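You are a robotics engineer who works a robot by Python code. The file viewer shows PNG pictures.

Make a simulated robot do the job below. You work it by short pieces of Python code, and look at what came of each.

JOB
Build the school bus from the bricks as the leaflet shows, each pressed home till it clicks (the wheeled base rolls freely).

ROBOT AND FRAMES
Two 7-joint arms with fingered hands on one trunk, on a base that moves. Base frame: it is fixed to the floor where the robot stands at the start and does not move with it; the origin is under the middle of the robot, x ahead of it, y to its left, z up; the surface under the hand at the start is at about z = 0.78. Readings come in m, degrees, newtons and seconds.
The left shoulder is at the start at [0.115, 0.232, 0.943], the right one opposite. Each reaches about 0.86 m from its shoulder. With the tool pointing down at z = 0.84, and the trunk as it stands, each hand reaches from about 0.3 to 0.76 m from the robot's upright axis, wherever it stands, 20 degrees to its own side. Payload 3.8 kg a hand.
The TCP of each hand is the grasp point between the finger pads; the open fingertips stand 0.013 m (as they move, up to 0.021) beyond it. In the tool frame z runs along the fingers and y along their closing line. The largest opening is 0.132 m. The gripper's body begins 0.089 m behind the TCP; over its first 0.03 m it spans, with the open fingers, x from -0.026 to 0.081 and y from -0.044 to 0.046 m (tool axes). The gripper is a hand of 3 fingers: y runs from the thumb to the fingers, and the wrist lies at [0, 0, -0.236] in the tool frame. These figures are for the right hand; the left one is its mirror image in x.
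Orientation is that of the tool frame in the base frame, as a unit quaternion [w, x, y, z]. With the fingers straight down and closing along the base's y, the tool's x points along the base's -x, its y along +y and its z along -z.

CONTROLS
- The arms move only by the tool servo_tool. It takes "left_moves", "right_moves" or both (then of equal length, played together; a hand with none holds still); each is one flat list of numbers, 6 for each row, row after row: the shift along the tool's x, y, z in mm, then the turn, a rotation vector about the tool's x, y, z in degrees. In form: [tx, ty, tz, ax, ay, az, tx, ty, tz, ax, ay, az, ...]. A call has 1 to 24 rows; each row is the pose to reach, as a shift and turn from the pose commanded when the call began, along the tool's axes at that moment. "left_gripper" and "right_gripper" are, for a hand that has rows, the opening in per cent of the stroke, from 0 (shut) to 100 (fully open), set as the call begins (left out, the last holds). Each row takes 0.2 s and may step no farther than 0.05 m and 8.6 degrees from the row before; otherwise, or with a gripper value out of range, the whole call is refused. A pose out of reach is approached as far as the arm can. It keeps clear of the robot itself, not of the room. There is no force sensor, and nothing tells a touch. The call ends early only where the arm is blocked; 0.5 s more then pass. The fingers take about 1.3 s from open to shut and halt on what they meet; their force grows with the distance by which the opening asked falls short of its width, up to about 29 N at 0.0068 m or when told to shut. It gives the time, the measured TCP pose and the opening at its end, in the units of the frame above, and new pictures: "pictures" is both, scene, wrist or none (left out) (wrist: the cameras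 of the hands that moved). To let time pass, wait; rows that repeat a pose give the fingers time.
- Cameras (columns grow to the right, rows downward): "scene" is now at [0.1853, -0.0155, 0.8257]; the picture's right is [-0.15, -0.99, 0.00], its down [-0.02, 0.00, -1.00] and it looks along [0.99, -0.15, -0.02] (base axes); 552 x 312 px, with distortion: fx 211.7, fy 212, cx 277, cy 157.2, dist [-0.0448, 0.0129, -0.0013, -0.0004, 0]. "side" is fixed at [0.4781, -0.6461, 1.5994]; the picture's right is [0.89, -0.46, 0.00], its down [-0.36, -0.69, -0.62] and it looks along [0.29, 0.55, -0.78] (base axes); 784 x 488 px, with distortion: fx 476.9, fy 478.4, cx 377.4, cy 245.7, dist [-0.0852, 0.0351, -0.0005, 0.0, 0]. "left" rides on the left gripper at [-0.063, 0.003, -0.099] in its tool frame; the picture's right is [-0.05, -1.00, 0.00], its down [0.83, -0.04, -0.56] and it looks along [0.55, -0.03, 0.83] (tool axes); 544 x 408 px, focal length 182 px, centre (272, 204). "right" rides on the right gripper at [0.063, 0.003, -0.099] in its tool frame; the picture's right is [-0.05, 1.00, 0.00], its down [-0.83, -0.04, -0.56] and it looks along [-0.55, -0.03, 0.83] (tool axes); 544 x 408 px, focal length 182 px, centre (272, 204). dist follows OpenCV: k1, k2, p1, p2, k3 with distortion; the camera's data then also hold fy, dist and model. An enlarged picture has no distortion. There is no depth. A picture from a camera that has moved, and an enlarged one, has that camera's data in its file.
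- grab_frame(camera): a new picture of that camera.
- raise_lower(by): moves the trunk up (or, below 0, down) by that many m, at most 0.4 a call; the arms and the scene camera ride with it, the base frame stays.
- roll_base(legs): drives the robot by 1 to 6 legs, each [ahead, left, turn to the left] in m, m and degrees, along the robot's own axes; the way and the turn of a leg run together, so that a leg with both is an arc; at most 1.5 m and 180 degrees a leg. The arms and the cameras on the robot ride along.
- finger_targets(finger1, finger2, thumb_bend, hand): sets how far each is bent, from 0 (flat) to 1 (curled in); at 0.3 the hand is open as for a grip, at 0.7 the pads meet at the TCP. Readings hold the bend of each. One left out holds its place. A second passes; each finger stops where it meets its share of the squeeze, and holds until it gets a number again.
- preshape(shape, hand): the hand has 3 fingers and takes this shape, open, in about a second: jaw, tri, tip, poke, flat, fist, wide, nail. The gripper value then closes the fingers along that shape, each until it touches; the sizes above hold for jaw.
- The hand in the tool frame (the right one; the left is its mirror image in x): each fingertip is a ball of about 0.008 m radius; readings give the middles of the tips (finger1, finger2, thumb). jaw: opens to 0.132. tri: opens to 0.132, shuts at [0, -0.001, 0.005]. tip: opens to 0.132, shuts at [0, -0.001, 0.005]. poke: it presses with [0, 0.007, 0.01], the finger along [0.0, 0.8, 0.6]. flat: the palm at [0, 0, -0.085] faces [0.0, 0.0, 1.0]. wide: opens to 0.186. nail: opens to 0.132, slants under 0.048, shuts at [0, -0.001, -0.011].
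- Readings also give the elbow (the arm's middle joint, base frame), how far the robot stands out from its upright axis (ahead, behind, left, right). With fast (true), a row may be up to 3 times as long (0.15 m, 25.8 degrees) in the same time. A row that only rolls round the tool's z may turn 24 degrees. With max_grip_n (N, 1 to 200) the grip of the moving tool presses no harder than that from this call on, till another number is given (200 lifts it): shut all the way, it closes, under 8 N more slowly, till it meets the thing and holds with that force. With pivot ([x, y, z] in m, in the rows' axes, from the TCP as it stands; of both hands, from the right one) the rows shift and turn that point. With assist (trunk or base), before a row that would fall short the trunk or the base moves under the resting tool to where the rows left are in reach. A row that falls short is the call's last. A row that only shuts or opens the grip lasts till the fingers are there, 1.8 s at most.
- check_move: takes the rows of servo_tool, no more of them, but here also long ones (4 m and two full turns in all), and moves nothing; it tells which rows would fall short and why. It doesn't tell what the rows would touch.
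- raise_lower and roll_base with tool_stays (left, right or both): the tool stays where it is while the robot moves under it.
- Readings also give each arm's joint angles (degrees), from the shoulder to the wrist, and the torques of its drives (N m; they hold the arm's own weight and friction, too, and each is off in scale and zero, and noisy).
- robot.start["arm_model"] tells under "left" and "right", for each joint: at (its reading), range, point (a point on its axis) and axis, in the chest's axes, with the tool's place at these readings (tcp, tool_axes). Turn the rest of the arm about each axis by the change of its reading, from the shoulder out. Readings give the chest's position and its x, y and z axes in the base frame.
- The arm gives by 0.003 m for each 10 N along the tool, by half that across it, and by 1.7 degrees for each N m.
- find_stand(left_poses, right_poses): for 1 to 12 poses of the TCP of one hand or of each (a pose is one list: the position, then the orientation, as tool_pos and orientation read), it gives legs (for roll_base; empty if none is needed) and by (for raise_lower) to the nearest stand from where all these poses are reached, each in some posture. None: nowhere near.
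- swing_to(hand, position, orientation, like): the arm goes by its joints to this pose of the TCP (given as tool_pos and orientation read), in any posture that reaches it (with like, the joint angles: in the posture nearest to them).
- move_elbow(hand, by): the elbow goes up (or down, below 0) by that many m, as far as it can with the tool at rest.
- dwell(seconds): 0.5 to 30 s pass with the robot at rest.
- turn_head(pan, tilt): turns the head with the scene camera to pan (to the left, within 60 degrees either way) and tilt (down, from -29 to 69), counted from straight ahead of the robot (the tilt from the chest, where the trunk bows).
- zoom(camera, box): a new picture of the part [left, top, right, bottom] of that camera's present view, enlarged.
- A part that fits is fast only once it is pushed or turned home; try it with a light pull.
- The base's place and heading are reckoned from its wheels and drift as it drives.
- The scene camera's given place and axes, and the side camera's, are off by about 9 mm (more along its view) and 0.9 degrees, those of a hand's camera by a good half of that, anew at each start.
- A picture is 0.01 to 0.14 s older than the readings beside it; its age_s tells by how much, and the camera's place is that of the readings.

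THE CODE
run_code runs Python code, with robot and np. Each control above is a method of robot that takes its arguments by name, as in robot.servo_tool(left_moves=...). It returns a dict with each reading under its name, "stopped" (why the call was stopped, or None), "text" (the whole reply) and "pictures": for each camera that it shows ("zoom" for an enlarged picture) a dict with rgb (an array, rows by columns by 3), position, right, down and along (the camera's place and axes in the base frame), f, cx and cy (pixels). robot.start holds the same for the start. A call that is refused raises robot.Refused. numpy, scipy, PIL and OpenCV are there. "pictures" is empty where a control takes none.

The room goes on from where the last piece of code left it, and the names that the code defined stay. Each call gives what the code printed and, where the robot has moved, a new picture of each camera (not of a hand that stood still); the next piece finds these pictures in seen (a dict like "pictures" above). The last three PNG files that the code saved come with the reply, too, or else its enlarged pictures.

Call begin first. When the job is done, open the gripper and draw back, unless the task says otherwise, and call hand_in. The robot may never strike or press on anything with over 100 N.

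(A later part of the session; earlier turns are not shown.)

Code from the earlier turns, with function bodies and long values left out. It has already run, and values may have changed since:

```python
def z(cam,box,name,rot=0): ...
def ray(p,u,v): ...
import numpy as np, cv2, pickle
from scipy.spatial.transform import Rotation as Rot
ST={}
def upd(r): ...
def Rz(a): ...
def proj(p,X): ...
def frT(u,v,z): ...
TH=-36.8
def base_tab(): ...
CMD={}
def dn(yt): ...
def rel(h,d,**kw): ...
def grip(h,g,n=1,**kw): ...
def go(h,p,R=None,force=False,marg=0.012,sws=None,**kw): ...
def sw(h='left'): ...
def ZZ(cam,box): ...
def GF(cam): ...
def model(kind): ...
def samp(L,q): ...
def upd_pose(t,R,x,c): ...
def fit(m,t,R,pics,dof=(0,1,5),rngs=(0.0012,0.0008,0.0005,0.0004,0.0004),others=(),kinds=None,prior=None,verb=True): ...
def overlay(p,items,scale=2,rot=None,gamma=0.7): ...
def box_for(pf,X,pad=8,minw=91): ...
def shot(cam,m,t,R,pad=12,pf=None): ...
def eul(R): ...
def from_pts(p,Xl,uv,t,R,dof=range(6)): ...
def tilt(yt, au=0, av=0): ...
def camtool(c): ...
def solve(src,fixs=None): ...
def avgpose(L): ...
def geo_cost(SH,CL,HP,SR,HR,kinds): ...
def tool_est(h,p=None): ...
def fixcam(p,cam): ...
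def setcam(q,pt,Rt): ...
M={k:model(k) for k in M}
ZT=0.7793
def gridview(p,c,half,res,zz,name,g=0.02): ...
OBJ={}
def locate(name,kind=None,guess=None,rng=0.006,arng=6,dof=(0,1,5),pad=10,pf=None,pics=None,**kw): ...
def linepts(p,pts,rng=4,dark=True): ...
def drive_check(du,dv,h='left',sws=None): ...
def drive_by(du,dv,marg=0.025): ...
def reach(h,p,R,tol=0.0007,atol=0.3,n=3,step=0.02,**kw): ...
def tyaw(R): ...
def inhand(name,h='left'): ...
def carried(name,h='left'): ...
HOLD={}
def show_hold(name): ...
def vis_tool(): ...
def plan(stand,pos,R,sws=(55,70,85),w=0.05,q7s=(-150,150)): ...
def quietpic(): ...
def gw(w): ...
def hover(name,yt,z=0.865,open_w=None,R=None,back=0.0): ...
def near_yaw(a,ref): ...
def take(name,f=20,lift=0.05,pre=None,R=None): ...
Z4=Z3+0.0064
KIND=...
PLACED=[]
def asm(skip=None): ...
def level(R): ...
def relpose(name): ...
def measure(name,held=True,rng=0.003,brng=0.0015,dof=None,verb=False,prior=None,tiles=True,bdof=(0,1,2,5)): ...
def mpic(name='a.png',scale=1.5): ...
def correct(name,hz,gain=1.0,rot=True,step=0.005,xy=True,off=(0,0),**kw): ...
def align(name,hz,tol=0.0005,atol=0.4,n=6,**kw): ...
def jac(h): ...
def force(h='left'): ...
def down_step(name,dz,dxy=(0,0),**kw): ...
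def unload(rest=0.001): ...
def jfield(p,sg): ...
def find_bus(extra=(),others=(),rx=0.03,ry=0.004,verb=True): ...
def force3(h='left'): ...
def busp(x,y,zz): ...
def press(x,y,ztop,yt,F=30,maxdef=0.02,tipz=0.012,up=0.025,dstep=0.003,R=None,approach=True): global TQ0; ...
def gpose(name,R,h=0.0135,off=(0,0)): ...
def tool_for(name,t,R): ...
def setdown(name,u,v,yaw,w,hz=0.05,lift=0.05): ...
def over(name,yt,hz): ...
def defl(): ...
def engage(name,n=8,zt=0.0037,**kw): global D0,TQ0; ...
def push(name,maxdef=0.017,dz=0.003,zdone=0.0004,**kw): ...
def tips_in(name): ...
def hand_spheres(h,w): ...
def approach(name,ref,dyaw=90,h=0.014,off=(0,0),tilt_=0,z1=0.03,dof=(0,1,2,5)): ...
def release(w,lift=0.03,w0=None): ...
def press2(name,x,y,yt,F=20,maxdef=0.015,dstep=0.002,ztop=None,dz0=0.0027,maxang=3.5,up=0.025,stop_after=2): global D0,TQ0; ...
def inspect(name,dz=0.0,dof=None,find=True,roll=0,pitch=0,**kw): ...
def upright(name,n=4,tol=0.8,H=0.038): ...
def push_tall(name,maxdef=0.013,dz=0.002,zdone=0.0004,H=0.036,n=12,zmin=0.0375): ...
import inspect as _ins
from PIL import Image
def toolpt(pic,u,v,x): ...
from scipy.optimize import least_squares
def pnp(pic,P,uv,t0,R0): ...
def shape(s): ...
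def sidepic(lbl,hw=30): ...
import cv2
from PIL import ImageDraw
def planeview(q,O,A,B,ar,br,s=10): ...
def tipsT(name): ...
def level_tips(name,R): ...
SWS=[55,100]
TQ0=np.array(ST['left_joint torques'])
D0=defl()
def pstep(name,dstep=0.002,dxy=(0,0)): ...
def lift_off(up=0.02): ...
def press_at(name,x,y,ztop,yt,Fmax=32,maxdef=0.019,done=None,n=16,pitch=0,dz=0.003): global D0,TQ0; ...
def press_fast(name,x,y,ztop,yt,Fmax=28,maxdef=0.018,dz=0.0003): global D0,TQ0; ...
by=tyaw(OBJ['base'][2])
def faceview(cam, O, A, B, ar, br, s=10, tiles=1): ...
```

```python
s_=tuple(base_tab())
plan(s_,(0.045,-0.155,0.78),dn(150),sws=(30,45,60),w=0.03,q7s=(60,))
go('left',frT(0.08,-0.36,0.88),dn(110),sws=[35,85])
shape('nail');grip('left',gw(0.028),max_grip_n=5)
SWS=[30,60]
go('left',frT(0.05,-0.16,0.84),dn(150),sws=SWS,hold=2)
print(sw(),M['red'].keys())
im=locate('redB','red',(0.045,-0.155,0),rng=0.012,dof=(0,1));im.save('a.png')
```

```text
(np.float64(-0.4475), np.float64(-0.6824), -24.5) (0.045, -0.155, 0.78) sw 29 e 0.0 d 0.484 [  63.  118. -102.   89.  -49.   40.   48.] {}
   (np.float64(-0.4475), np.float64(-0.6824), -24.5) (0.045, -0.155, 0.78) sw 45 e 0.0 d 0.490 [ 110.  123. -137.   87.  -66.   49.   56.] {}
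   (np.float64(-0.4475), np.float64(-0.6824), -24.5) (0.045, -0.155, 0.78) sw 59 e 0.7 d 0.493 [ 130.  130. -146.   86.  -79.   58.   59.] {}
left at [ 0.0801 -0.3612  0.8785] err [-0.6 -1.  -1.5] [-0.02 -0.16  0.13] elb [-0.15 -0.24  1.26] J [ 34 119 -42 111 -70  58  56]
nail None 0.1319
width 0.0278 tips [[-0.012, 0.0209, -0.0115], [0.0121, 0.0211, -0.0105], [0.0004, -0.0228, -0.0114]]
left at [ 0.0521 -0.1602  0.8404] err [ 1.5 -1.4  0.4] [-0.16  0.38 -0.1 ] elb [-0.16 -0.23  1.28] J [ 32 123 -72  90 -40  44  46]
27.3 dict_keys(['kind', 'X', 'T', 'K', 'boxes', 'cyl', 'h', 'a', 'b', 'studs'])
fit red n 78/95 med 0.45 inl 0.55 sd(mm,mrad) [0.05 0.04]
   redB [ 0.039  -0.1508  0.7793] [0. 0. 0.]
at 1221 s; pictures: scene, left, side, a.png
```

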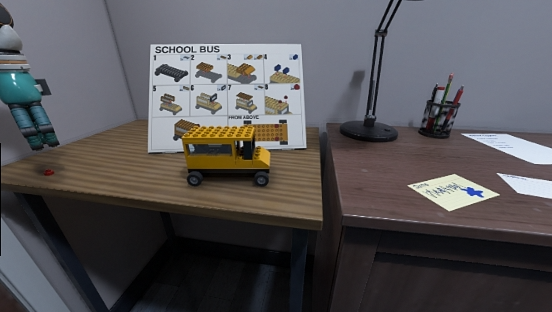

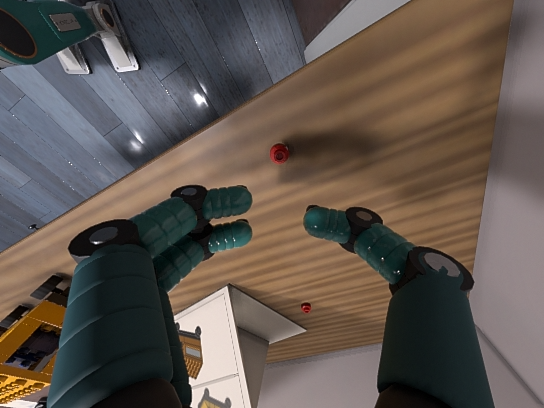

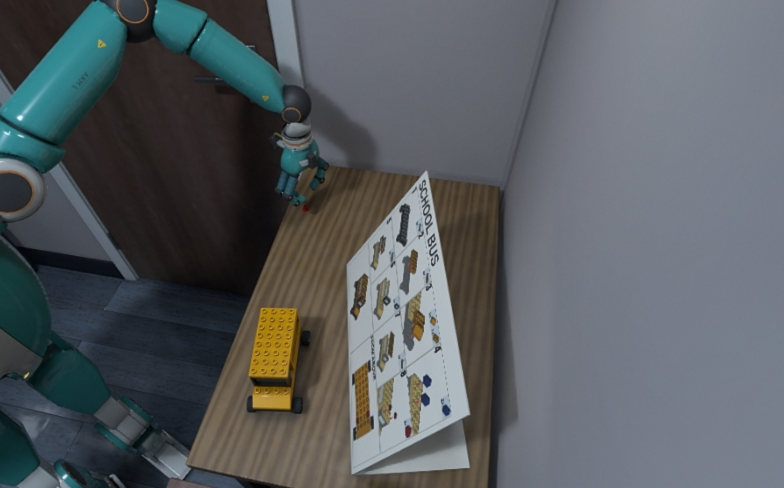

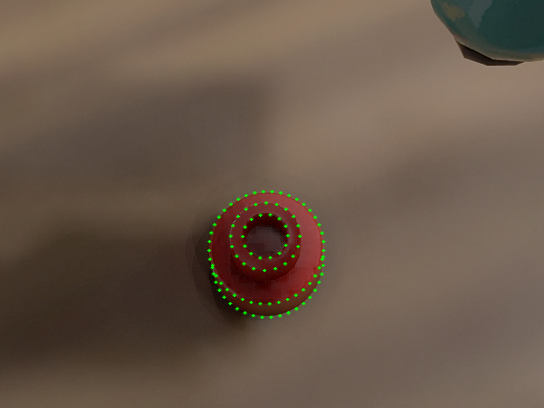

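```python
SWS=[25,50]
def red_down(name,R,yoff=0.002,ZS=None):
    global TQ0,D0
    ZS=ZT if ZS is None else ZS
    def tgt(h): return np.r_[OBJ[name][1][:2],ZS+h]-R@np.array([0,yoff,-0.0023])
    reach('left',tgt(0.02),R,tol=0.0012,n=2,step=0.01)
    locate(name,rng=0.003,dof=(0,1))
    reach('left',tgt(0.005),R,tol=0.0007,n=3,step=0.005)
    im=locate(name,rng=0.002,dof=(0,1));tips_in(name)
    TQ0=np.array(ST['left_joint torques']);D0=defl()
    for i in range(8):
        rel('left',[0,0,-0.0015],step=0.001,hold=2,sws=SWS,quiet=True)
        print('tcp h %.1f def %.1f F %.1f'%((tool_est('left')[0][2]-ZS)*1000,(defl()-D0)*1000,force()))
        if force()>2.5 or defl()-D0>0.002: break
    im=locate(name,rng=0.002,dof=(0,1));tips_in(name)
    return im
im=red_down('redB',dn(150));im.save('a.png')
z('scene',[15,150,85,195],'b.png')
```

```text
left at [ 0.0392 -0.1497  0.7978] off [-1.1 -0.   0.8] 0.34 n 2 elb [-0.15 -0.22  1.25] J [ 30 118 -75  89 -40  38  44]
fit red n 79/95 med 0.92 inl 0.37 sd(mm,mrad) [0.05 0.06]
   redB [ 0.0382 -0.1511  0.7793] [0. 0. 0.]
left at [ 0.04   -0.1487  0.7826] off [1.  0.  0.6] 0.42 n 3 elb [-0.14 -0.22  1.24] J [ 30 116 -75  87 -40  38  44]
fit red n 77/96 med 0.90 inl 0.34 sd(mm,mrad) [0.05 0.04]
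   redB [ 0.0394 -0.1506  0.7793] [0. 0. 0.]
tips [array([-20.4, -10.9,  14.8]), array([  0.4, -23.3,  13.8]), array([12.5, 21.4, 14.5])] cmd-est [-0.5  1.4  0.9]
tcp h 2.2 def 0.4 F 1.0
tcp h 0.2 def -0.1 F 0.7
tcp h -0.5 def 0.7 F 0.4
tcp h -1.9 def 0.8 F 0.9
tcp h -2.6 def 1.6 F 4.1
fit red n 83/96 med 1.10 inl 0.34 sd(mm,mrad) [0.05 0.05]
   redB [ 0.0383 -0.1508  0.7793] [0. 0. 0.]
tips [array([-19.3,  -9.6,   8.8]), array([  1.6, -22. ,   7.9]), array([13.6, 22.7,  8.7])] cmd-est [-1.2  0.6 -0.6]
at 1230 s; pictures: scene, left, side, a.png, b.png
```

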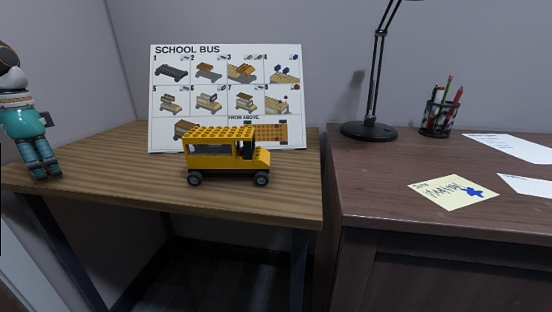

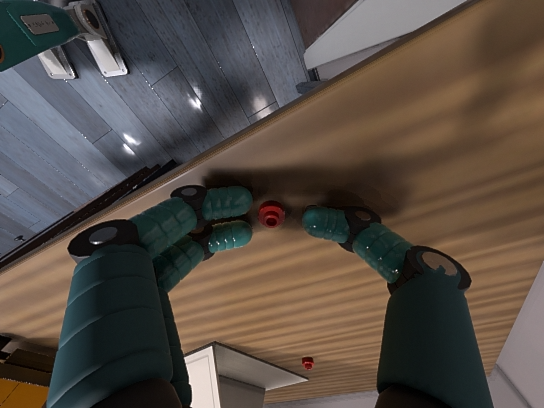

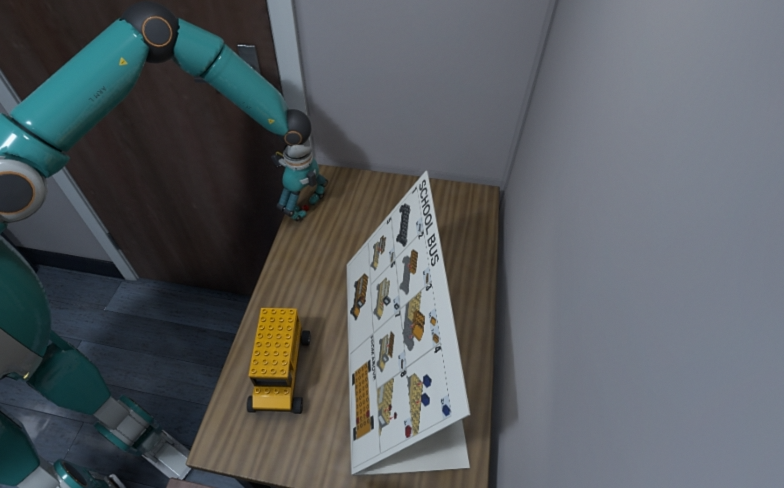

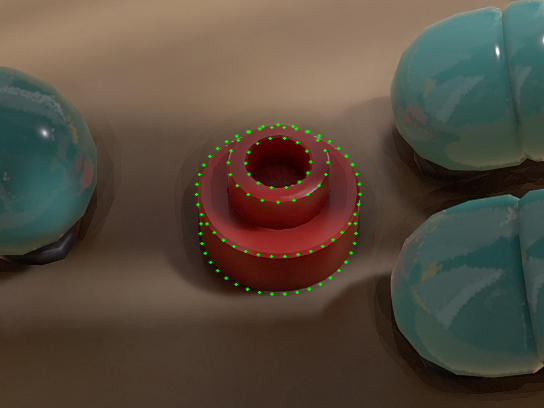

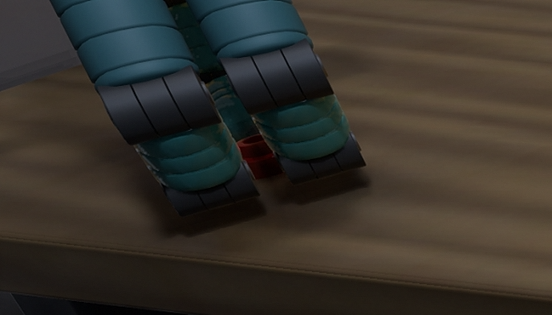

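```python
grip('left',0,n=1,max_grip_n=5)
print(ST['left_width'],ST['left_fingertips'])
pz0=ZZ('left',[235,180,325,248]);Image.fromarray(pz0['rgb']).save('b.png')
rel('left',[0,0,0.024],step=0.008,sws=SWS,hold=2)
print(ST['left_width'],ST['left_fingertips'])
pz=ZZ('left',[235,165,325,233+15]);Image.fromarray(pz['rgb']).save('a.png')
z('scene',[15,140,85,185],'c.png')
```

```text
width 0.0192 tips [[-0.012, 0.0152, -0.0105], [0.0116, 0.0168, -0.011], [0.0003, -0.0179, -0.0111]]
0.0192 [[-0.012, 0.0152, -0.0105], [0.0116, 0.0168, -0.011], [0.0003, -0.0179, -0.0111]]
left at [ 0.0395 -0.1489  0.7998] err [-0.  -1.3 -0.2] [-0.07  0.16 -0.35] elb [-0.15 -0.22  1.25] J [ 30 118 -75  88 -38  39  43]
0.0002 [[-0.0121, 0.003, -0.0115], [0.0119, 0.0031, -0.0123], [0.0003, -0.0073, -0.0139]]
at 1232 s; pictures: scene, left, side, b.png, a.png, c.png
```

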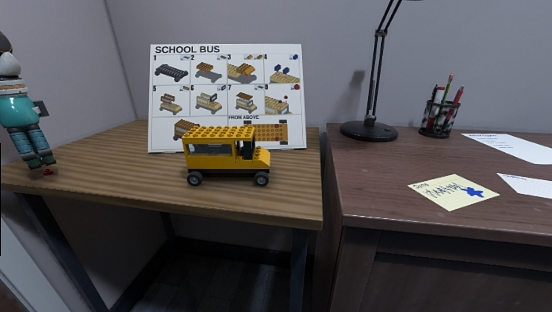

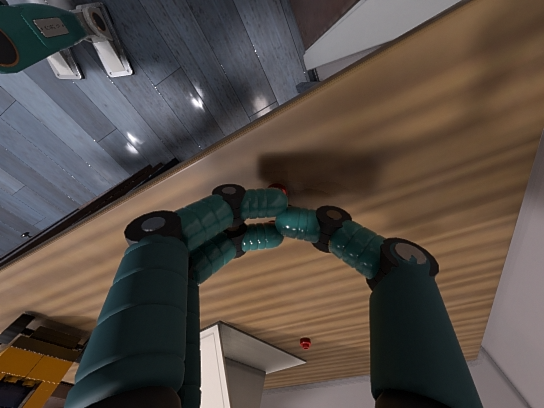

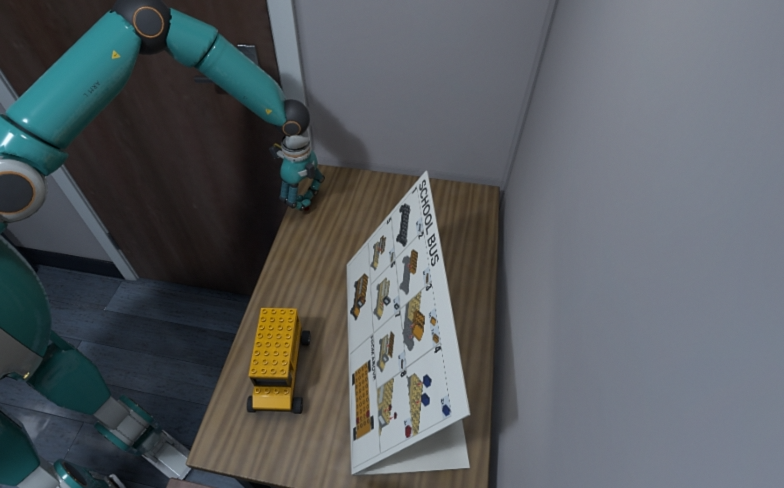

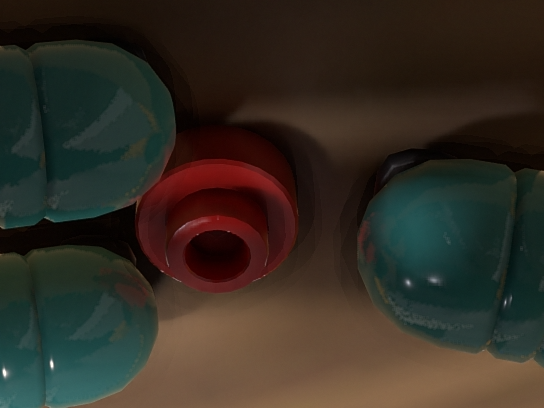

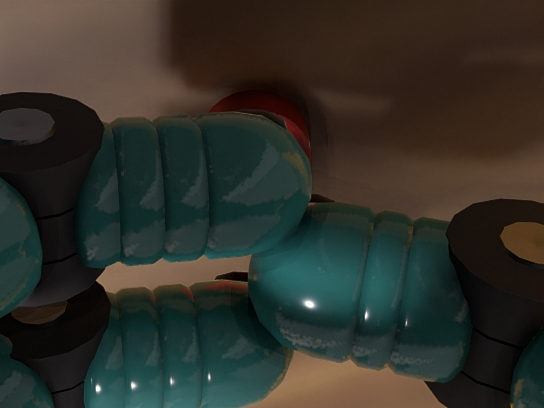

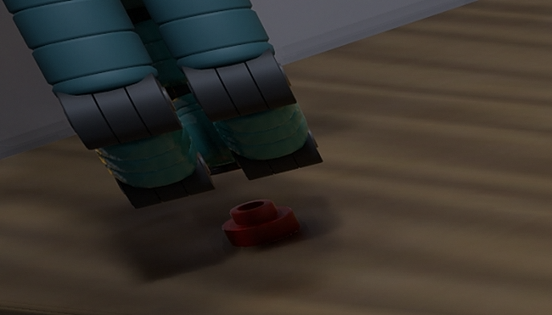

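```python
grip('left',gw(0.026),max_grip_n=5)
locate('redB',rng=0.004,dof=(0,1))
im=red_down('redB',dn(150))
for i in range(5):
    grip('left',0,n=2,max_grip_n=5)
    if i and abs(ST['left_width']-wprev)<0.0004: break
    wprev=ST['left_width']
print('F %.1f def %.1f'%(force(),(defl()-D0)*1000))
pz0=ZZ('left',[235,180,325,248]);Image.fromarray(pz0['rgb']).save('a.png')
z('scene',[15,150,85,195],'b.png')
```

```text
width 0.0241 tips [[-0.0126, 0.0213, -0.0115], [0.012, 0.021, -0.0116], [-0.0005, -0.0222, -0.0118]]
fit red n 76/95 med 0.86 inl 0.38 sd(mm,mrad) [0.05 0.06]
   redB [ 0.0401 -0.1482  0.7793] [0. 0. 0.]
left at [ 0.0417 -0.1462  0.7972] off [ 0.6 -0.1  0.2] 0.13 n 2 elb [-0.15 -0.22  1.25] J [ 30 118 -74  87 -39  39  43]
fit red n 80/96 med 0.73 inl 0.41 sd(mm,mrad) [0.05 0.05]
   redB [ 0.0396 -0.148   0.7793] [0. 0. 0.]
left at [ 0.0406 -0.1452  0.7826] off [0.6 0.9 0.6] 0.43 n 3 elb [-0.14 -0.22  1.24] J [ 29 116 -74  86 -41  38  44]
fit red n 81/95 med 0.87 inl 0.36 sd(mm,mrad) [0.04 0.04]
   redB [ 0.0399 -0.1478  0.7793] [0. 0. 0.]
tips [array([-20.9,  -9.7,  14.8]), array([  0.6, -21.7,  14.7]), array([11.3, 22. , 15.3])] cmd-est [-0.4  0.8 -0.1]
tcp h 0.4 def -1.4 F -0.1
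tcp h -0.3 def -0.6 F 0.3
tcp h -1.7 def -0.5 F -0.1
tcp h -2.3 def 0.3 F 3.1
fit red n 86/95 med 1.25 inl 0.35 sd(mm,mrad) [0.04 0.05]
   redB [ 0.0396 -0.1477  0.7793] [0. 0. 0.]
tips [array([-20.6,  -9.8,   9.1]), array([  0.8, -21.8,   9.1]), array([11.6, 21.8,  9.6])] cmd-est [-0.3  0.8 -0.4]
width 0.0103 tips [[-0.0115, 0.0116, -0.0111], [0.012, 0.0115, -0.0111], [0.0003, -0.0137, -0.0119]]
width 0.0068 tips [[-0.0115, 0.0101, -0.0106], [0.0116, 0.0103, -0.0115], [-0.0004, -0.0125, -0.0132]]
width 0.0073 tips [[-0.0115, 0.0101, -0.0106], [0.0125, 0.0108, -0.0114], [-0.0004, -0.0125, -0.0132]]
width 0.0073 tips [[-0.0115, 0.0101, -0.0106], [0.0125, 0.0108, -0.0114], [-0.0004, -0.0125, -0.0132]]
F 2.6 def -0.2
at 1244 s; pictures: scene, left, side, a.png, b.png
```

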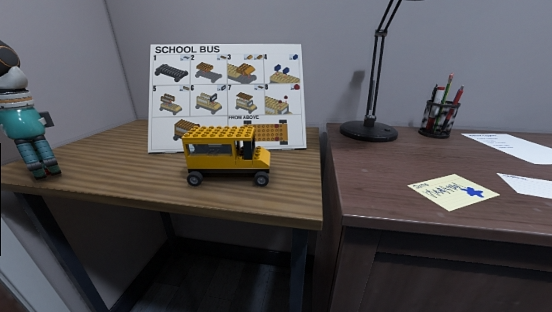

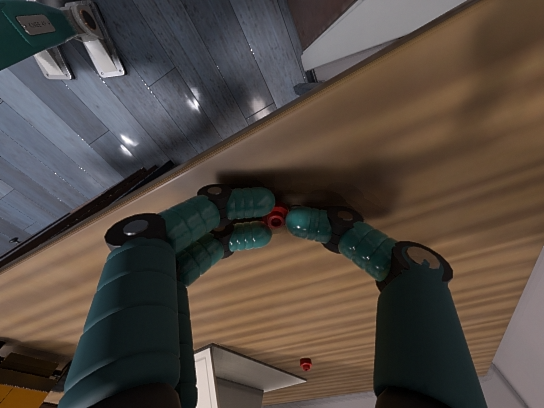

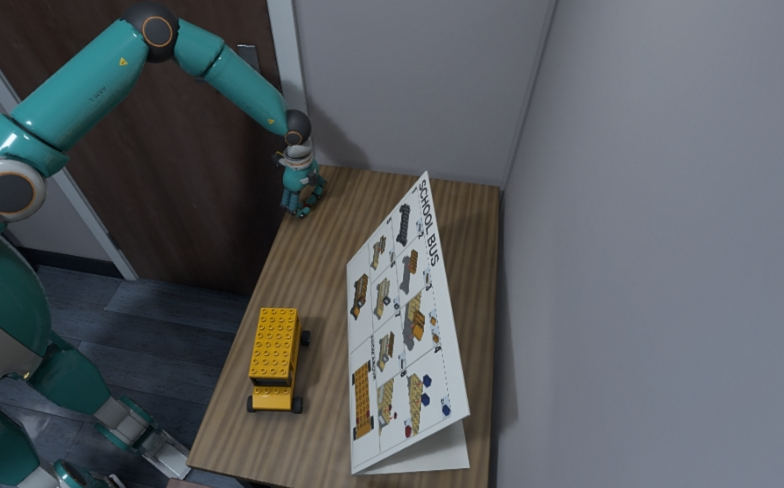

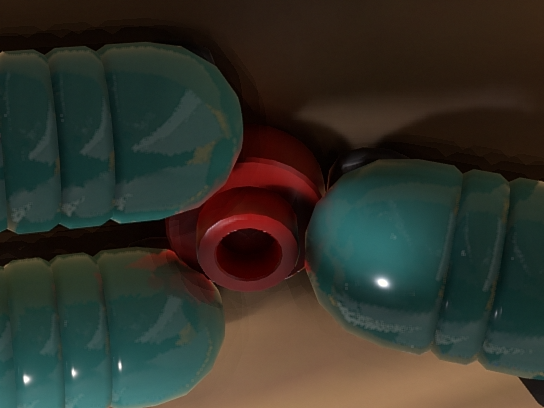

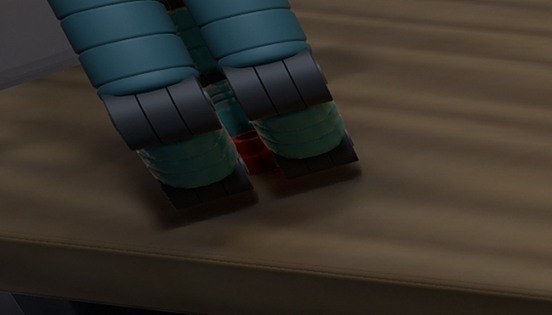

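```python
rel('left',[0,0,0.024],step=0.008,sws=SWS,hold=3)
print(ST['left_width'],ST['left_fingertips'])
pz=ZZ('left',[235,180,325,248]);Image.fromarray(pz['rgb']).save('a.png')
z('scene',[15,140,85,185],'c.png')
```

```text
left at [ 0.0421 -0.1437  0.7987] err [ 2.5 -0.5 -1.9] [ 0.13 -0.05  0.02] elb [-0.15 -0.23  1.25] J [ 29 118 -74  87 -40  40  44]
0.0072 [[-0.0115, 0.0101, -0.0106], [0.0125, 0.0108, -0.0114], [-0.0004, -0.0125, -0.0132]]
at 1245 s; pictures: scene, left, side, a.png, c.png
```

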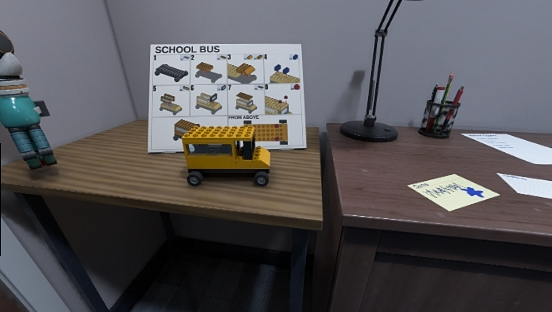

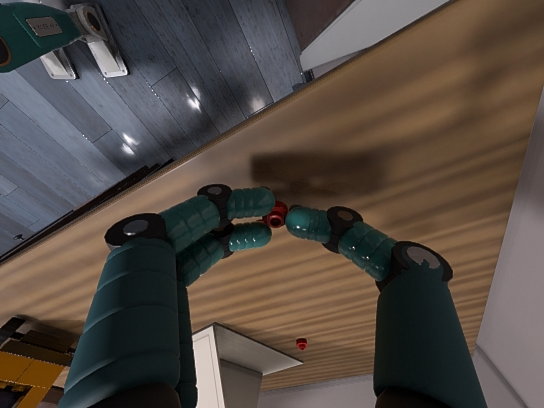

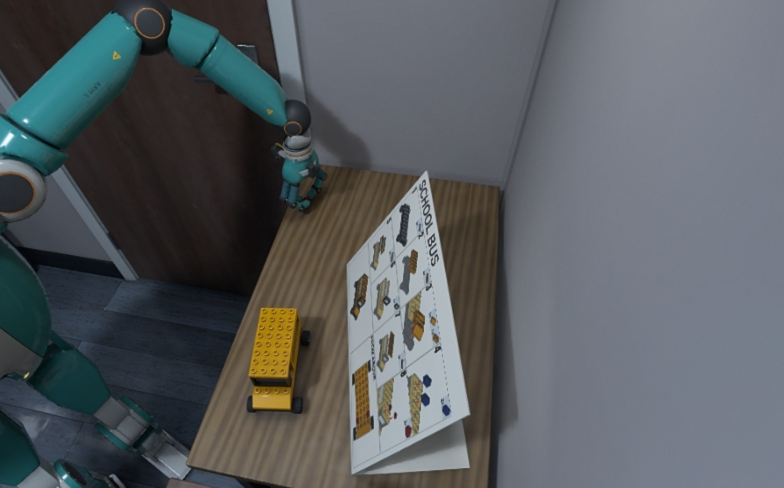

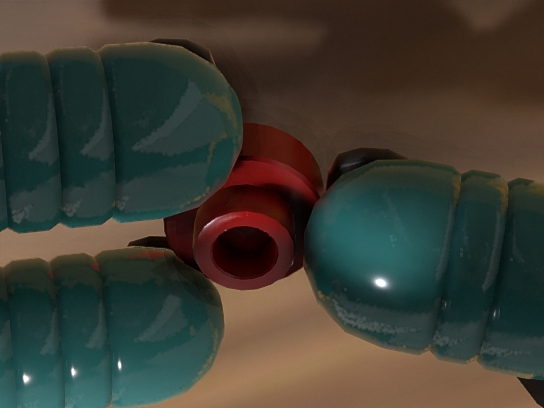

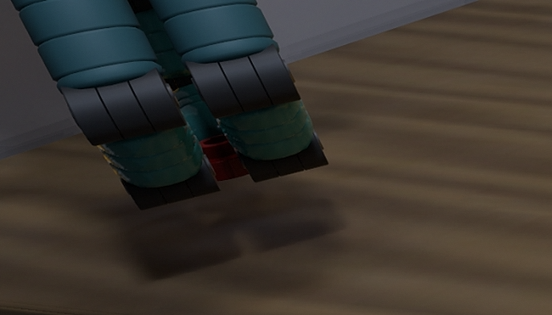

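```python
m=M['red'];print({k:(v if k not in('X','T','K') else np.shape(v)) for k,v in m.items()})
pe,Re=tool_est('left')
o,d=ray(pz,243.5,250);o=Re.T@(o-pe);d=Re.T@d
print('stud top on x=0.0003',o+d*(0.0003-o[0])/d[0]);print('stud top on z=-0.0127',o+d*(-0.0127-o[2])/d[2])
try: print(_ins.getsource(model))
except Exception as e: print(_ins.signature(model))
X=m['X'];r=np.hypot(X[:,0],X[:,1]);print(sorted(set(zip(r.round(4),X[:,2].round(4),np.array(m['K']).tolist()))))
```

```text
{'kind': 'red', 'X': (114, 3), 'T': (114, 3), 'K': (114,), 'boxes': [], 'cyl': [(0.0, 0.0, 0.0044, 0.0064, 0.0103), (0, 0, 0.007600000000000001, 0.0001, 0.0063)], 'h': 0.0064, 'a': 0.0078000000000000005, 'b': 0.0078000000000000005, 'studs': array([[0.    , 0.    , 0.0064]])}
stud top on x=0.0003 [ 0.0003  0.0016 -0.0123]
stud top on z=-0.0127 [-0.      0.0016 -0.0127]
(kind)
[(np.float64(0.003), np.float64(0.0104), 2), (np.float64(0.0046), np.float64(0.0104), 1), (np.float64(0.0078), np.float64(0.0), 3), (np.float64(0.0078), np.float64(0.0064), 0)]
at 1245 s; pictures: none, as the robot has not moved
```

```python
import copy
m=M['red'];X=m['X'].copy();K=np.array(m['K']);r=np.hypot(X[:,0],X[:,1]);X[r>0.007,:2]*=0.00762/0.0078;m['X']=X
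m['cyl']=[m['cyl'][0],(0,0,0.0074,0.0001,0.0063)]
KIND.setdefault('redB','red');KIND.setdefault('redA','red')
pe,Re=tool_est('left')
OBJ['redB']=('red',pe+Re@np.array([0.0001,0.0016,-0.0022]),Rz(TH));inhand('redB');show_hold('redB')
go('left',frT(0.07,-0.20,0.86),dn(150),sws=[25,60],step=0.015)
go('left',frT(0.09,-0.38,0.92),dn(147),sws=[30,85],step=0.02)
SWS=[55,100]
by=tyaw(OBJ['base'][2]);ytB=by-135+360
go('left',busp(0.040,-0.024,Z4+0.04),dn(ytB),sws=SWS,step=0.02,hold=2)
carried('redB');print(ST['left_width'],sw())
find_bus(others=[(M['red'],)+OBJ['redB'][1:]])
measure('redB',dof=(0,1),rng=0.001);mpic()
```

```text
in hand redB [ 0.1  1.6 -2.2] [-149.97   -0.05   -0.4 ]
left at [ 0.0707 -0.2004  0.8602] err [ 0.4 -0.7  0.2] [ 0.1  -0.06  0.06] elb [-0.16 -0.23  1.28] J [ 34 124 -65  94 -48  48  57]
left at [ 0.0911 -0.3822  0.9197] err [-0.4 -2.4 -0.3] [0.13 0.19 0.07] elb [-0.15 -0.24  1.27] J [ 31 119 -31 109 -67  66  94]
left at [ 0.0904 -0.5979  0.9152] err [-0.9 -1.7 -0.3] [-0.28  0.2   0.13] elb [-0.02 -0.32  1.09] J [ 66  73 -33 111 -94 102 129]
0.0069 102.8
  bus [ 0.1059 -0.5533  0.7981] -80.29 moved [ 0.6 -1.1 -0.6] score 0.65 next 0.54 inl 0.65
  redB rel mm [ 1.16 -0.3  42.4 ] yaw,pitch,roll [-0.   -0.73 -0.09] inl 0.64 0.26 bus [ 0.1059 -0.5533  0.7982] -80.25 hand [-0.4  1.  -2.2]
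at 1252 s; pictures: scene, left, side, a.png
```

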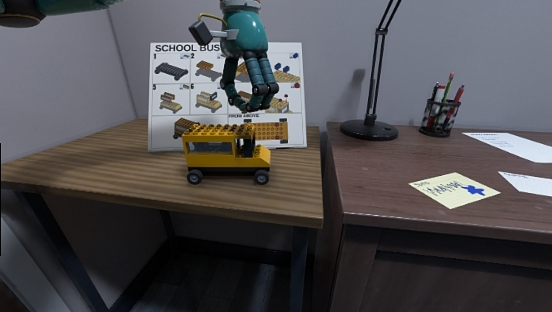

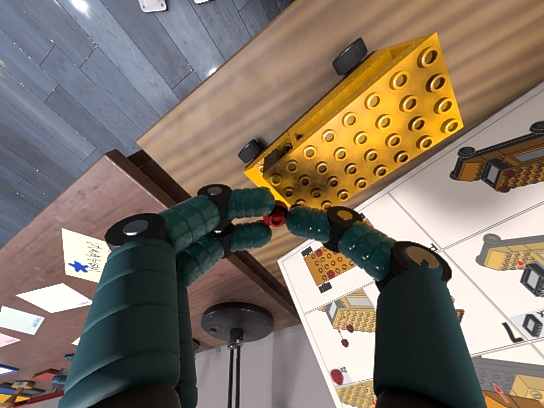

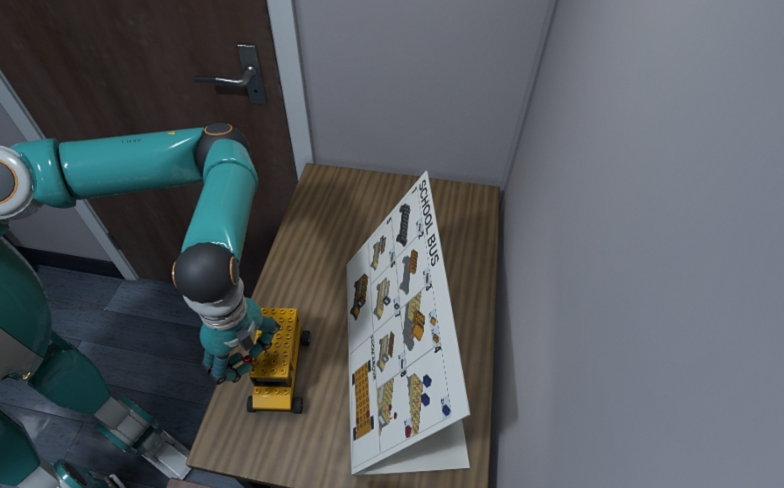

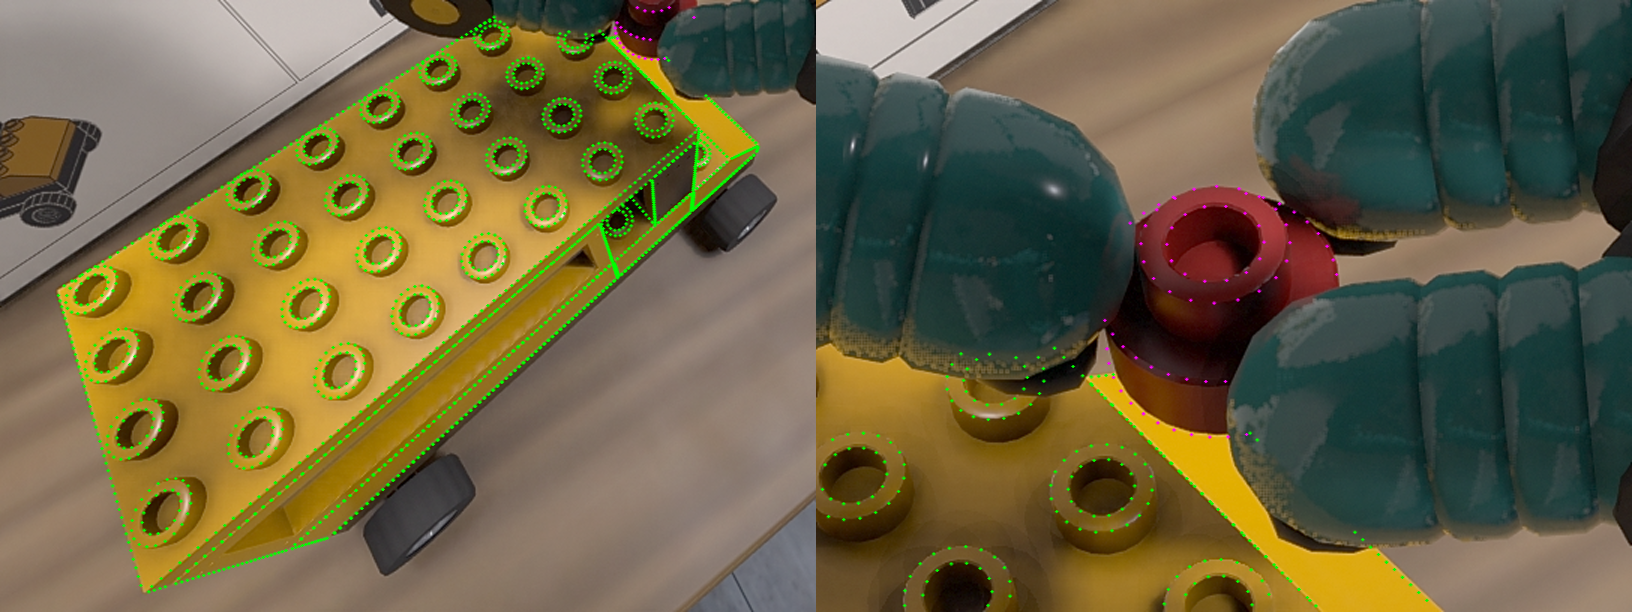

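```python
pz2=ZZ('left',[235,180,325,248]);pe,Re=tool_est('left')
im=Image.fromarray(pz2['rgb']);dr=ImageDraw.Draw(im)
for loc,col in [((0.0001,0.0016,-0.0022),(0,255,0)),(tuple(HOLD['redB'][0]),(255,0,255))]:
    for rr,zz in [(0.0046,0.0104),(0.003,0.0104),(0.00762,0.0064),(0.00762,0.0)]:
        for a in np.arange(0,6.28,0.2):
            c=np.ravel(proj(pz2,pe+Re@(np.array(loc)+[rr*np.cos(a),rr*np.sin(a),-zz])));dr.ellipse([c[0]-0.7,c[1]-0.7,c[0]+0.7,c[1]+0.7],fill=col)
im.crop((120,100,380,320)).resize((1040,880),Image.BICUBIC).save('a.png')
print(HOLD['redB'],pz2['tool'])
```

```text
(array([-0.0004,  0.001 , -0.0022]), array([[ 0.8658, -0.5004, -0.0042],
       [-0.5005, -0.8657, -0.0056],
       [-0.0009,  0.0069, -1.    ]])) (array([ 0.4421, -0.2612,  0.9152]), array([[ 0.3101, -0.9507, -0.0033],
       [-0.9507, -0.3101, -0.0049],
       [ 0.0037,  0.0046, -1.    ]]))
at 1252 s; pictures: a.png
```

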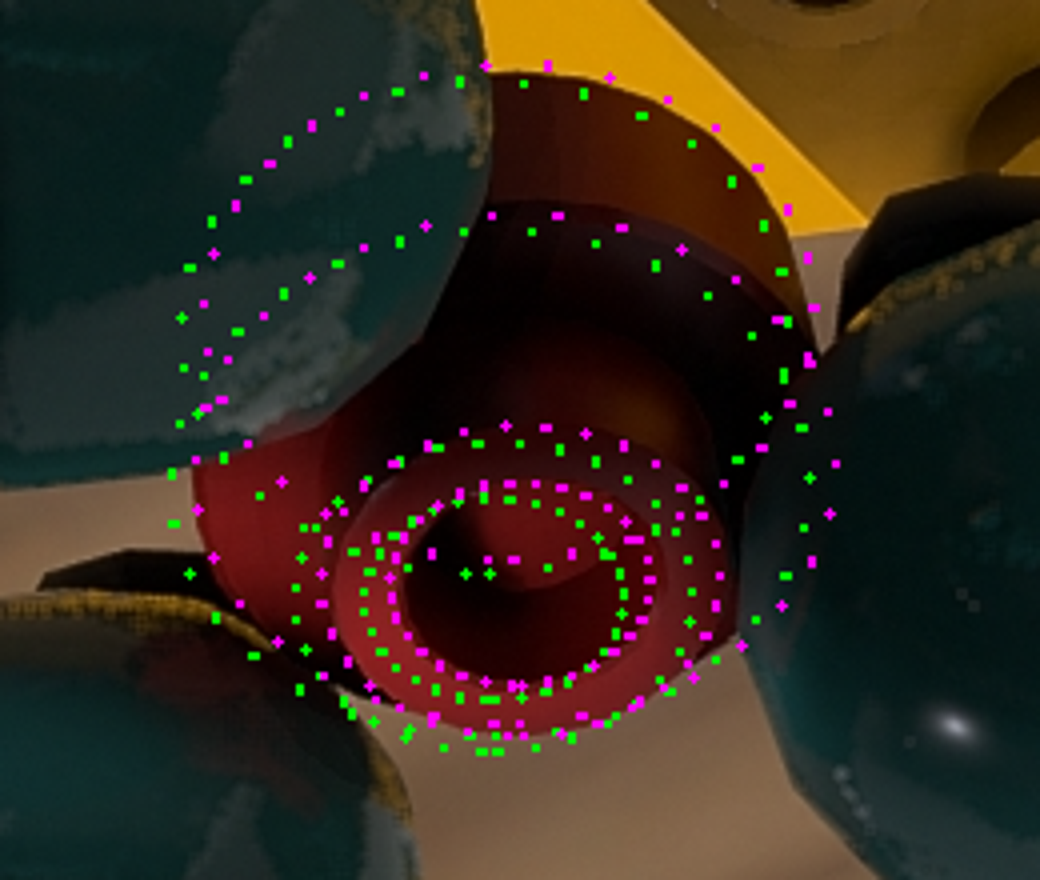

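```python
def fit_circles(pic,sets,x0,prior=None):
    pe,Re=tool_est('left');an=np.linspace(0,2*np.pi,720)
    def circ_px(x,rr,zz):
        R=Rot.from_rotvec([x[3],x[4],0]).as_matrix()
        P=(np.c_[rr*np.cos(an),rr*np.sin(an),-zz+0*an]@R.T+x[:3])@Re.T+pe-np.array(pic['position'])
        zc=P@np.array(pic['along']);return np.c_[pic['f']*(P@np.array(pic['right']))/zc+pic['cx'],pic['f']*(P@np.array(pic['down']))/zc+pic['cy']]
    def res(x):
        out=[]
        for (rr,zz),pts in sets:
            C=circ_px(x,rr,zz);T=np.gradient(C,axis=0);N=np.c_[T[:,1],-T[:,0]];N/=np.linalg.norm(N,axis=1)[:,None]
            for q in pts:
                i=np.argmin(((C-q)**2).sum(1));out.append((q-C[i])@N[i])
        if prior is not None: out+=list(prior(x))
        return out
    r=least_squares(res,x0,x_scale=[.001]*3+[.03]*2,diff_step=None);print('rms px',np.sqrt(np.mean(r.fun**2)));return r.x
cv=lambda L:[np.array([120+a/4-0.4,100+b/4-0.4]) for a,b in L]
sets=[((0.00762,0),cv([(490,72),(550,75),(610,85),(670,108),(715,133),(757,178),(782,220)])),
((0.00762,0.0064),cv([(490,202),(550,202),(610,213),(680,243),(740,278),(790,318),(192,470),(197,520),(215,570),(240,608)])),
((0.0047,0.0104),cv([(335,585),(345,530),(390,470),(460,435),(535,425),(620,440),(690,485),(735,570),(715,650),(640,712),(535,738),(420,712),(355,650)])),
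((0.003,0.0104),cv([(402,585),(440,515),(535,485),(625,515),(662,580),(620,660),(535,686),(440,655)]))]
for pr in (None,lambda x:[(x[0]-0.0002)/0.0002],lambda x:[(x[2]+0.0022)/0.0002]):
    x=fit_circles(pz2,sets,np.array([0,0.0014,-0.0022,0,0]),pr);print((x[:3]*1000).round(2),np.degrees(x[3:]).round(1))
print(ST['left_fingertips'])
z('scene',[225,92,275,124],'a.png')
```

```text
rms px 1.3122361738238784
[-0.24  1.3  -2.18] [-2.9  1.1]
rms px 1.3224910064252449
[-0.05  1.27 -1.96] [-2.8  1.3]
rms px 1.2953522969379985
[-0.25  1.31 -2.19] [-2.9  1.1]
[[-0.0115, 0.0101, -0.0106], [0.0117, 0.0096, -0.012], [0.0002, -0.013, -0.0124]]
at 1252 s; pictures: a.png
```

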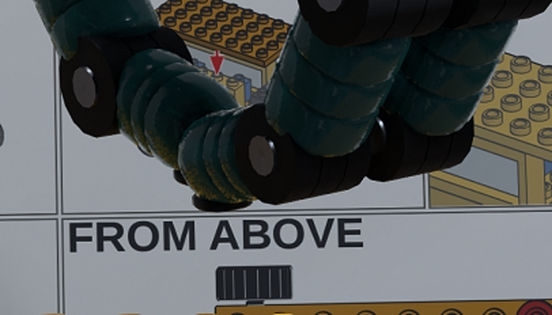

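```python
def set_red(name,x):
    pe,Re=tool_est('left');zax=Re@Rot.from_rotvec([x[3],x[4],0]).as_matrix()@np.array([0,0,-1.])
    Rb=OBJ['base'][2];ax=np.cross(Rb[:,2],zax);R=Rot.from_rotvec(ax/max(np.linalg.norm(ax),1e-9)*np.arcsin(np.linalg.norm(ax))).as_matrix()@Rb
    OBJ[name]=('red',pe+Re@x[:3],R);inhand(name)
set_red('redB',np.array([-0.0002,0.0013,-0.00215,np.radians(-2.9),np.radians(1.1)]))
def mred(name):
    # bus from the picture, light from its known place in the hand; report the picture's own estimate too
    H=copy.deepcopy(HOLD[name]);d,Rl=measure(name,dof=(0,1),rng=0.0005);Hm=HOLD[name][0].copy();HOLD[name]=H;carried(name)
    d,Rl=relpose(name);print('    by hold',(d*1000).round(2),'in-hand change',((Hm-H[0])*1000).round(2),'w',ST['left_width']);return d,Rl
mred('redB')
correct('redB',0.015);mred('redB')
correct('redB',0.008);d,Rl=mred('redB')
for i in range(3):
    if np.abs(d[:2]).max()<0.0006: break
    correct('redB',0.0072-0.0004*i,gain=0.65,rot=False);d,Rl=mred('redB')
mpic();z('scene',[220,100,280,138],'b.png')
```

```text
redB rel mm [ 1.43 -0.37 42.36] yaw,pitch,roll [-0.   -3.17 -1.3 ] inl 0.63 0.39 bus [ 0.1059 -0.5533  0.7982] -80.25 hand [-0.2  1.3 -2.2]
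    by hold [ 1.49 -0.37 42.36] in-hand change [-0.04 -0.04 -0.  ] w 0.0069
  redB rel mm [-0.63  1.16 14.54] yaw,pitch,roll [0.   0.06 0.08] inl 0.59 0.39 bus [ 0.1061 -0.5531  0.7982] -80.25 hand [-0.2  1.2 -2.1]
    by hold [-0.58  1.09 14.54] in-hand change [ 0.01 -0.09  0.  ] w 0.007
  redB rel mm [-0.09  0.21  7.68] yaw,pitch,roll [-0.    0.09  0.07] inl 0.56 0.46 bus [ 0.1045 -0.5534  0.7979] -80.26 hand [-0.2  1.2 -2.1]
    by hold [-0.02  0.12  7.68] in-hand change [ 0.01 -0.11  0.01] w 0.007
at 1255 s; pictures: scene, left, side, a.png, b.png
```

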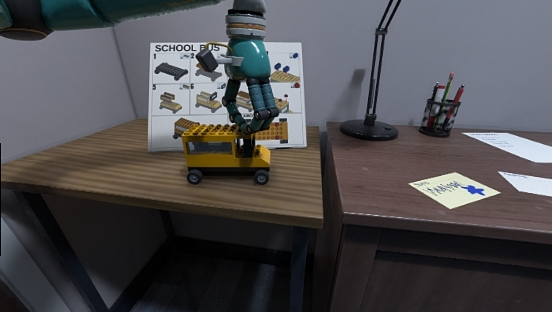

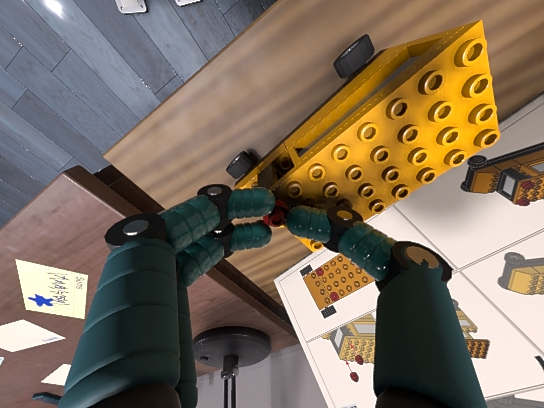

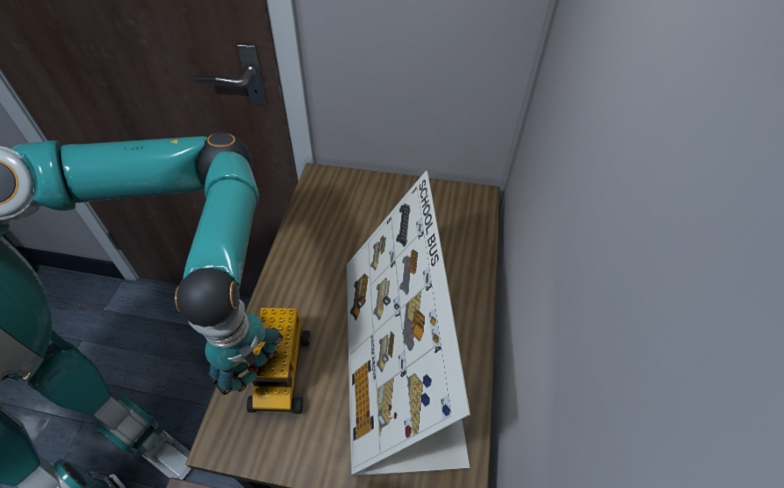

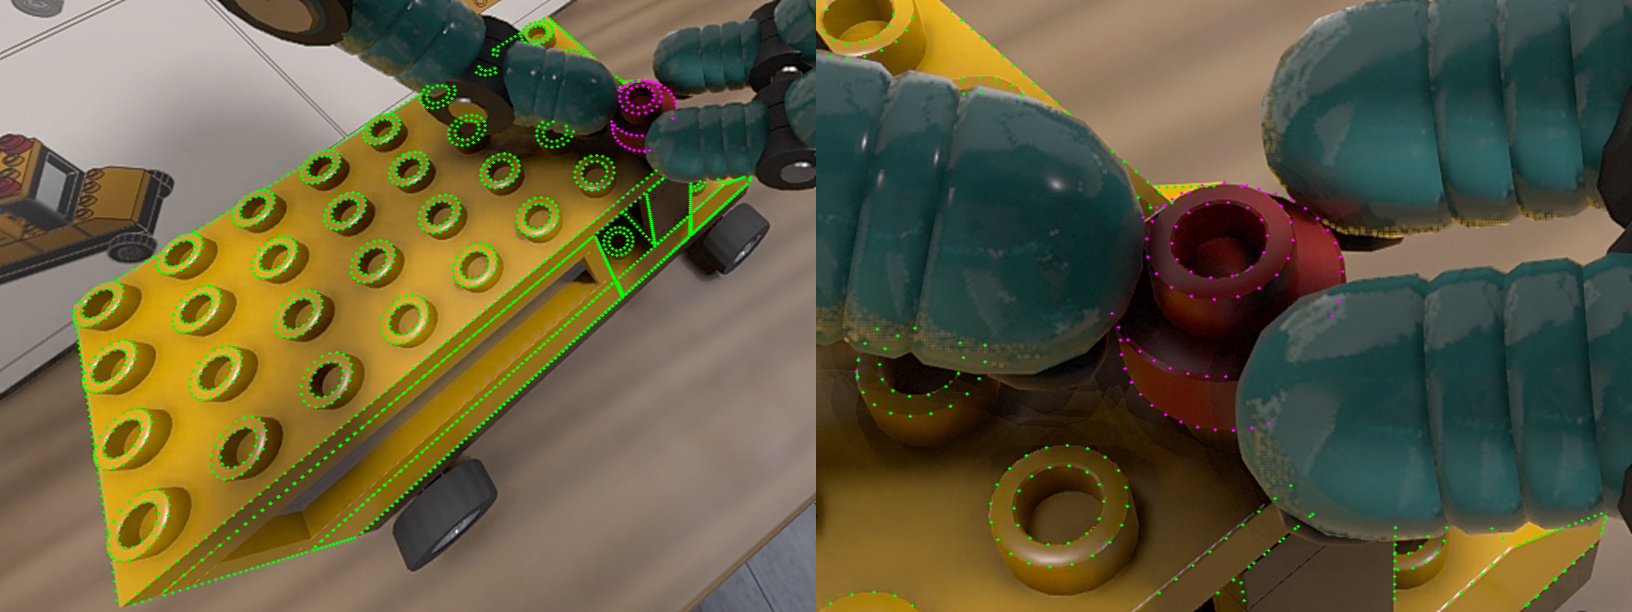

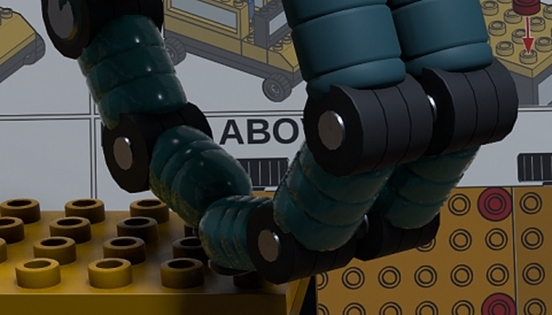

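```python
def mred(name):
    H=copy.deepcopy(HOLD[name]);d,Rl=measure(name,dof=(0,1),rng=0.0005,bdof=range(6));Hm=HOLD[name][0].copy();HOLD[name]=H;carried(name)
    d,Rl=relpose(name);print('    by hold',(d*1000).round(2),'in-hand change',((Hm-H[0])*1000).round(2),'w',ST['left_width'],'def %.1f F %.1f'%((defl()-D0)*1000,force()));mred.ch=Hm-H[0];return d,Rl
def red_lower(name,n=10):
    global TQ0,D0
    TQ0=np.array(ST['left_joint torques']);D0=defl();d,Rl=mred(name)
    for i in range(n):
        e=np.abs(d[:2]).max();de=defl()-D0
        if e<0.0006 and (d[2]<0.0034 or de>0.0022 or force()>3.5): break
        dz=0.0012 if (e<0.0006 or d[2]>0.0062) and de<0.0022 else 0
        dxy=np.clip(-0.7*d[:2],-0.001,0.001)*(np.abs(d[:2])>0.00025);Rb=OBJ['base'][2]
        go('left',CMD['left'][0]+Rb@np.array([dxy[0],dxy[1],-dz]),step=0.001,hold=2,quiet=True,sws=SWS)
        d,Rl=mred(name)
        if np.abs(mred.ch).max()>0.0009: print('moved in hand');break
    return d
d=red_lower('redB')
mpic();z('scene',[220,100,280,138],'b.png')
```

```text
redB rel mm [-0.05  0.3   7.61] yaw,pitch,roll [-0.    0.16 -0.01] inl 0.58 0.44 bus [ 0.1045 -0.5535  0.798 ] -80.3 hand [-0.2  1.2 -2.1]
    by hold [0.02 0.2  7.61] in-hand change [ 0.02 -0.12  0.01] w 0.007 def 0.0 F -0.0
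  redB rel mm [0.15 0.36 6.51] yaw,pitch,roll [-0.    0.17  0.02] inl 0.57 0.43 bus [ 0.1051 -0.5529  0.7985] -80.27 hand [-0.2  1.2 -2.1]
    by hold [0.21 0.27 6.51] in-hand change [ 0.02 -0.1   0.01] w 0.007 def 0.6 F 0.0
  redB rel mm [0.02 0.86 5.42] yaw,pitch,roll [-0.    0.19  0.03] inl 0.58 0.44 bus [ 0.1052 -0.5532  0.7986] -80.31 hand [-0.2  1.2 -2.1]
    by hold [0.1  0.79 5.42] in-hand change [-0.   -0.1   0.01] w 0.007 def 0.8 F 0.2
  redB rel mm [0.93 0.88 5.34] yaw,pitch,roll [-0.    0.21 -0.02] inl 0.58 0.39 bus [ 0.1051 -0.5531  0.7987] -80.35 hand [-0.2  1.2 -2.1]
    by hold [1.03 0.8  5.34] in-hand change [-0.01 -0.13  0.01] w 0.007 def 0.9 F -0.2
  redB rel mm [ 0.   -0.17  6.31] yaw,pitch,roll [-0.    0.19 -0.01] inl 0.59 0.42 bus [ 0.1049 -0.5532  0.7981] -80.3 hand [-0.2  1.2 -2.1]
    by hold [ 0.07 -0.25  6.31] in-hand change [ 0.01 -0.11  0.01] w 0.007 def 1.2 F 0.4
  redB rel mm [-1.04 -0.25  5.34] yaw,pitch,roll [-0.    0.18 -0.01] inl 0.58 0.43 bus [ 0.1054 -0.5536  0.7983] -80.35 hand [-0.2  1.2 -2.1]
    by hold [-0.97 -0.33  5.34] in-hand change [ 0.   -0.11  0.01] w 0.007 def 1.6 F 0.1
  redB rel mm [-0.25 -0.18  4.28] yaw,pitch,roll [-0.    0.21 -0.  ] inl 0.59 0.38 bus [ 0.1053 -0.5537  0.7984] -80.38 hand [-0.2  1.2 -2.1]
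    by hold [-0.17 -0.23  4.28] in-hand change [-0.02 -0.09  0.01] w 0.007 def 0.7 F -0.1
  redB rel mm [-0.28 -0.3   3.86] yaw,pitch,roll [-0.    0.17 -0.1 ] inl 0.60 0.42 bus [ 0.105  -0.5524  0.7984] -80.31 hand [-0.3  1.1 -2.1]
    by hold [-0.12 -0.37  3.86] in-hand change [-0.06 -0.16  0.01] w 0.007 def 1.4 F 1.0
  redB rel mm [ 0.03 -0.33  3.34] yaw,pitch,roll [-0.    0.16  0.  ] inl 0.60 0.46 bus [ 0.1045 -0.5527  0.7979] -80.39 hand [-0.1  1.3 -2.2]
    by hold [-0.06 -0.4   3.34] in-hand change [ 0.11  0.02 -0.  ] w 0.0071 def 1.6 F 3.5
at 1262 s; pictures: scene, left, side, a.png, b.png
```

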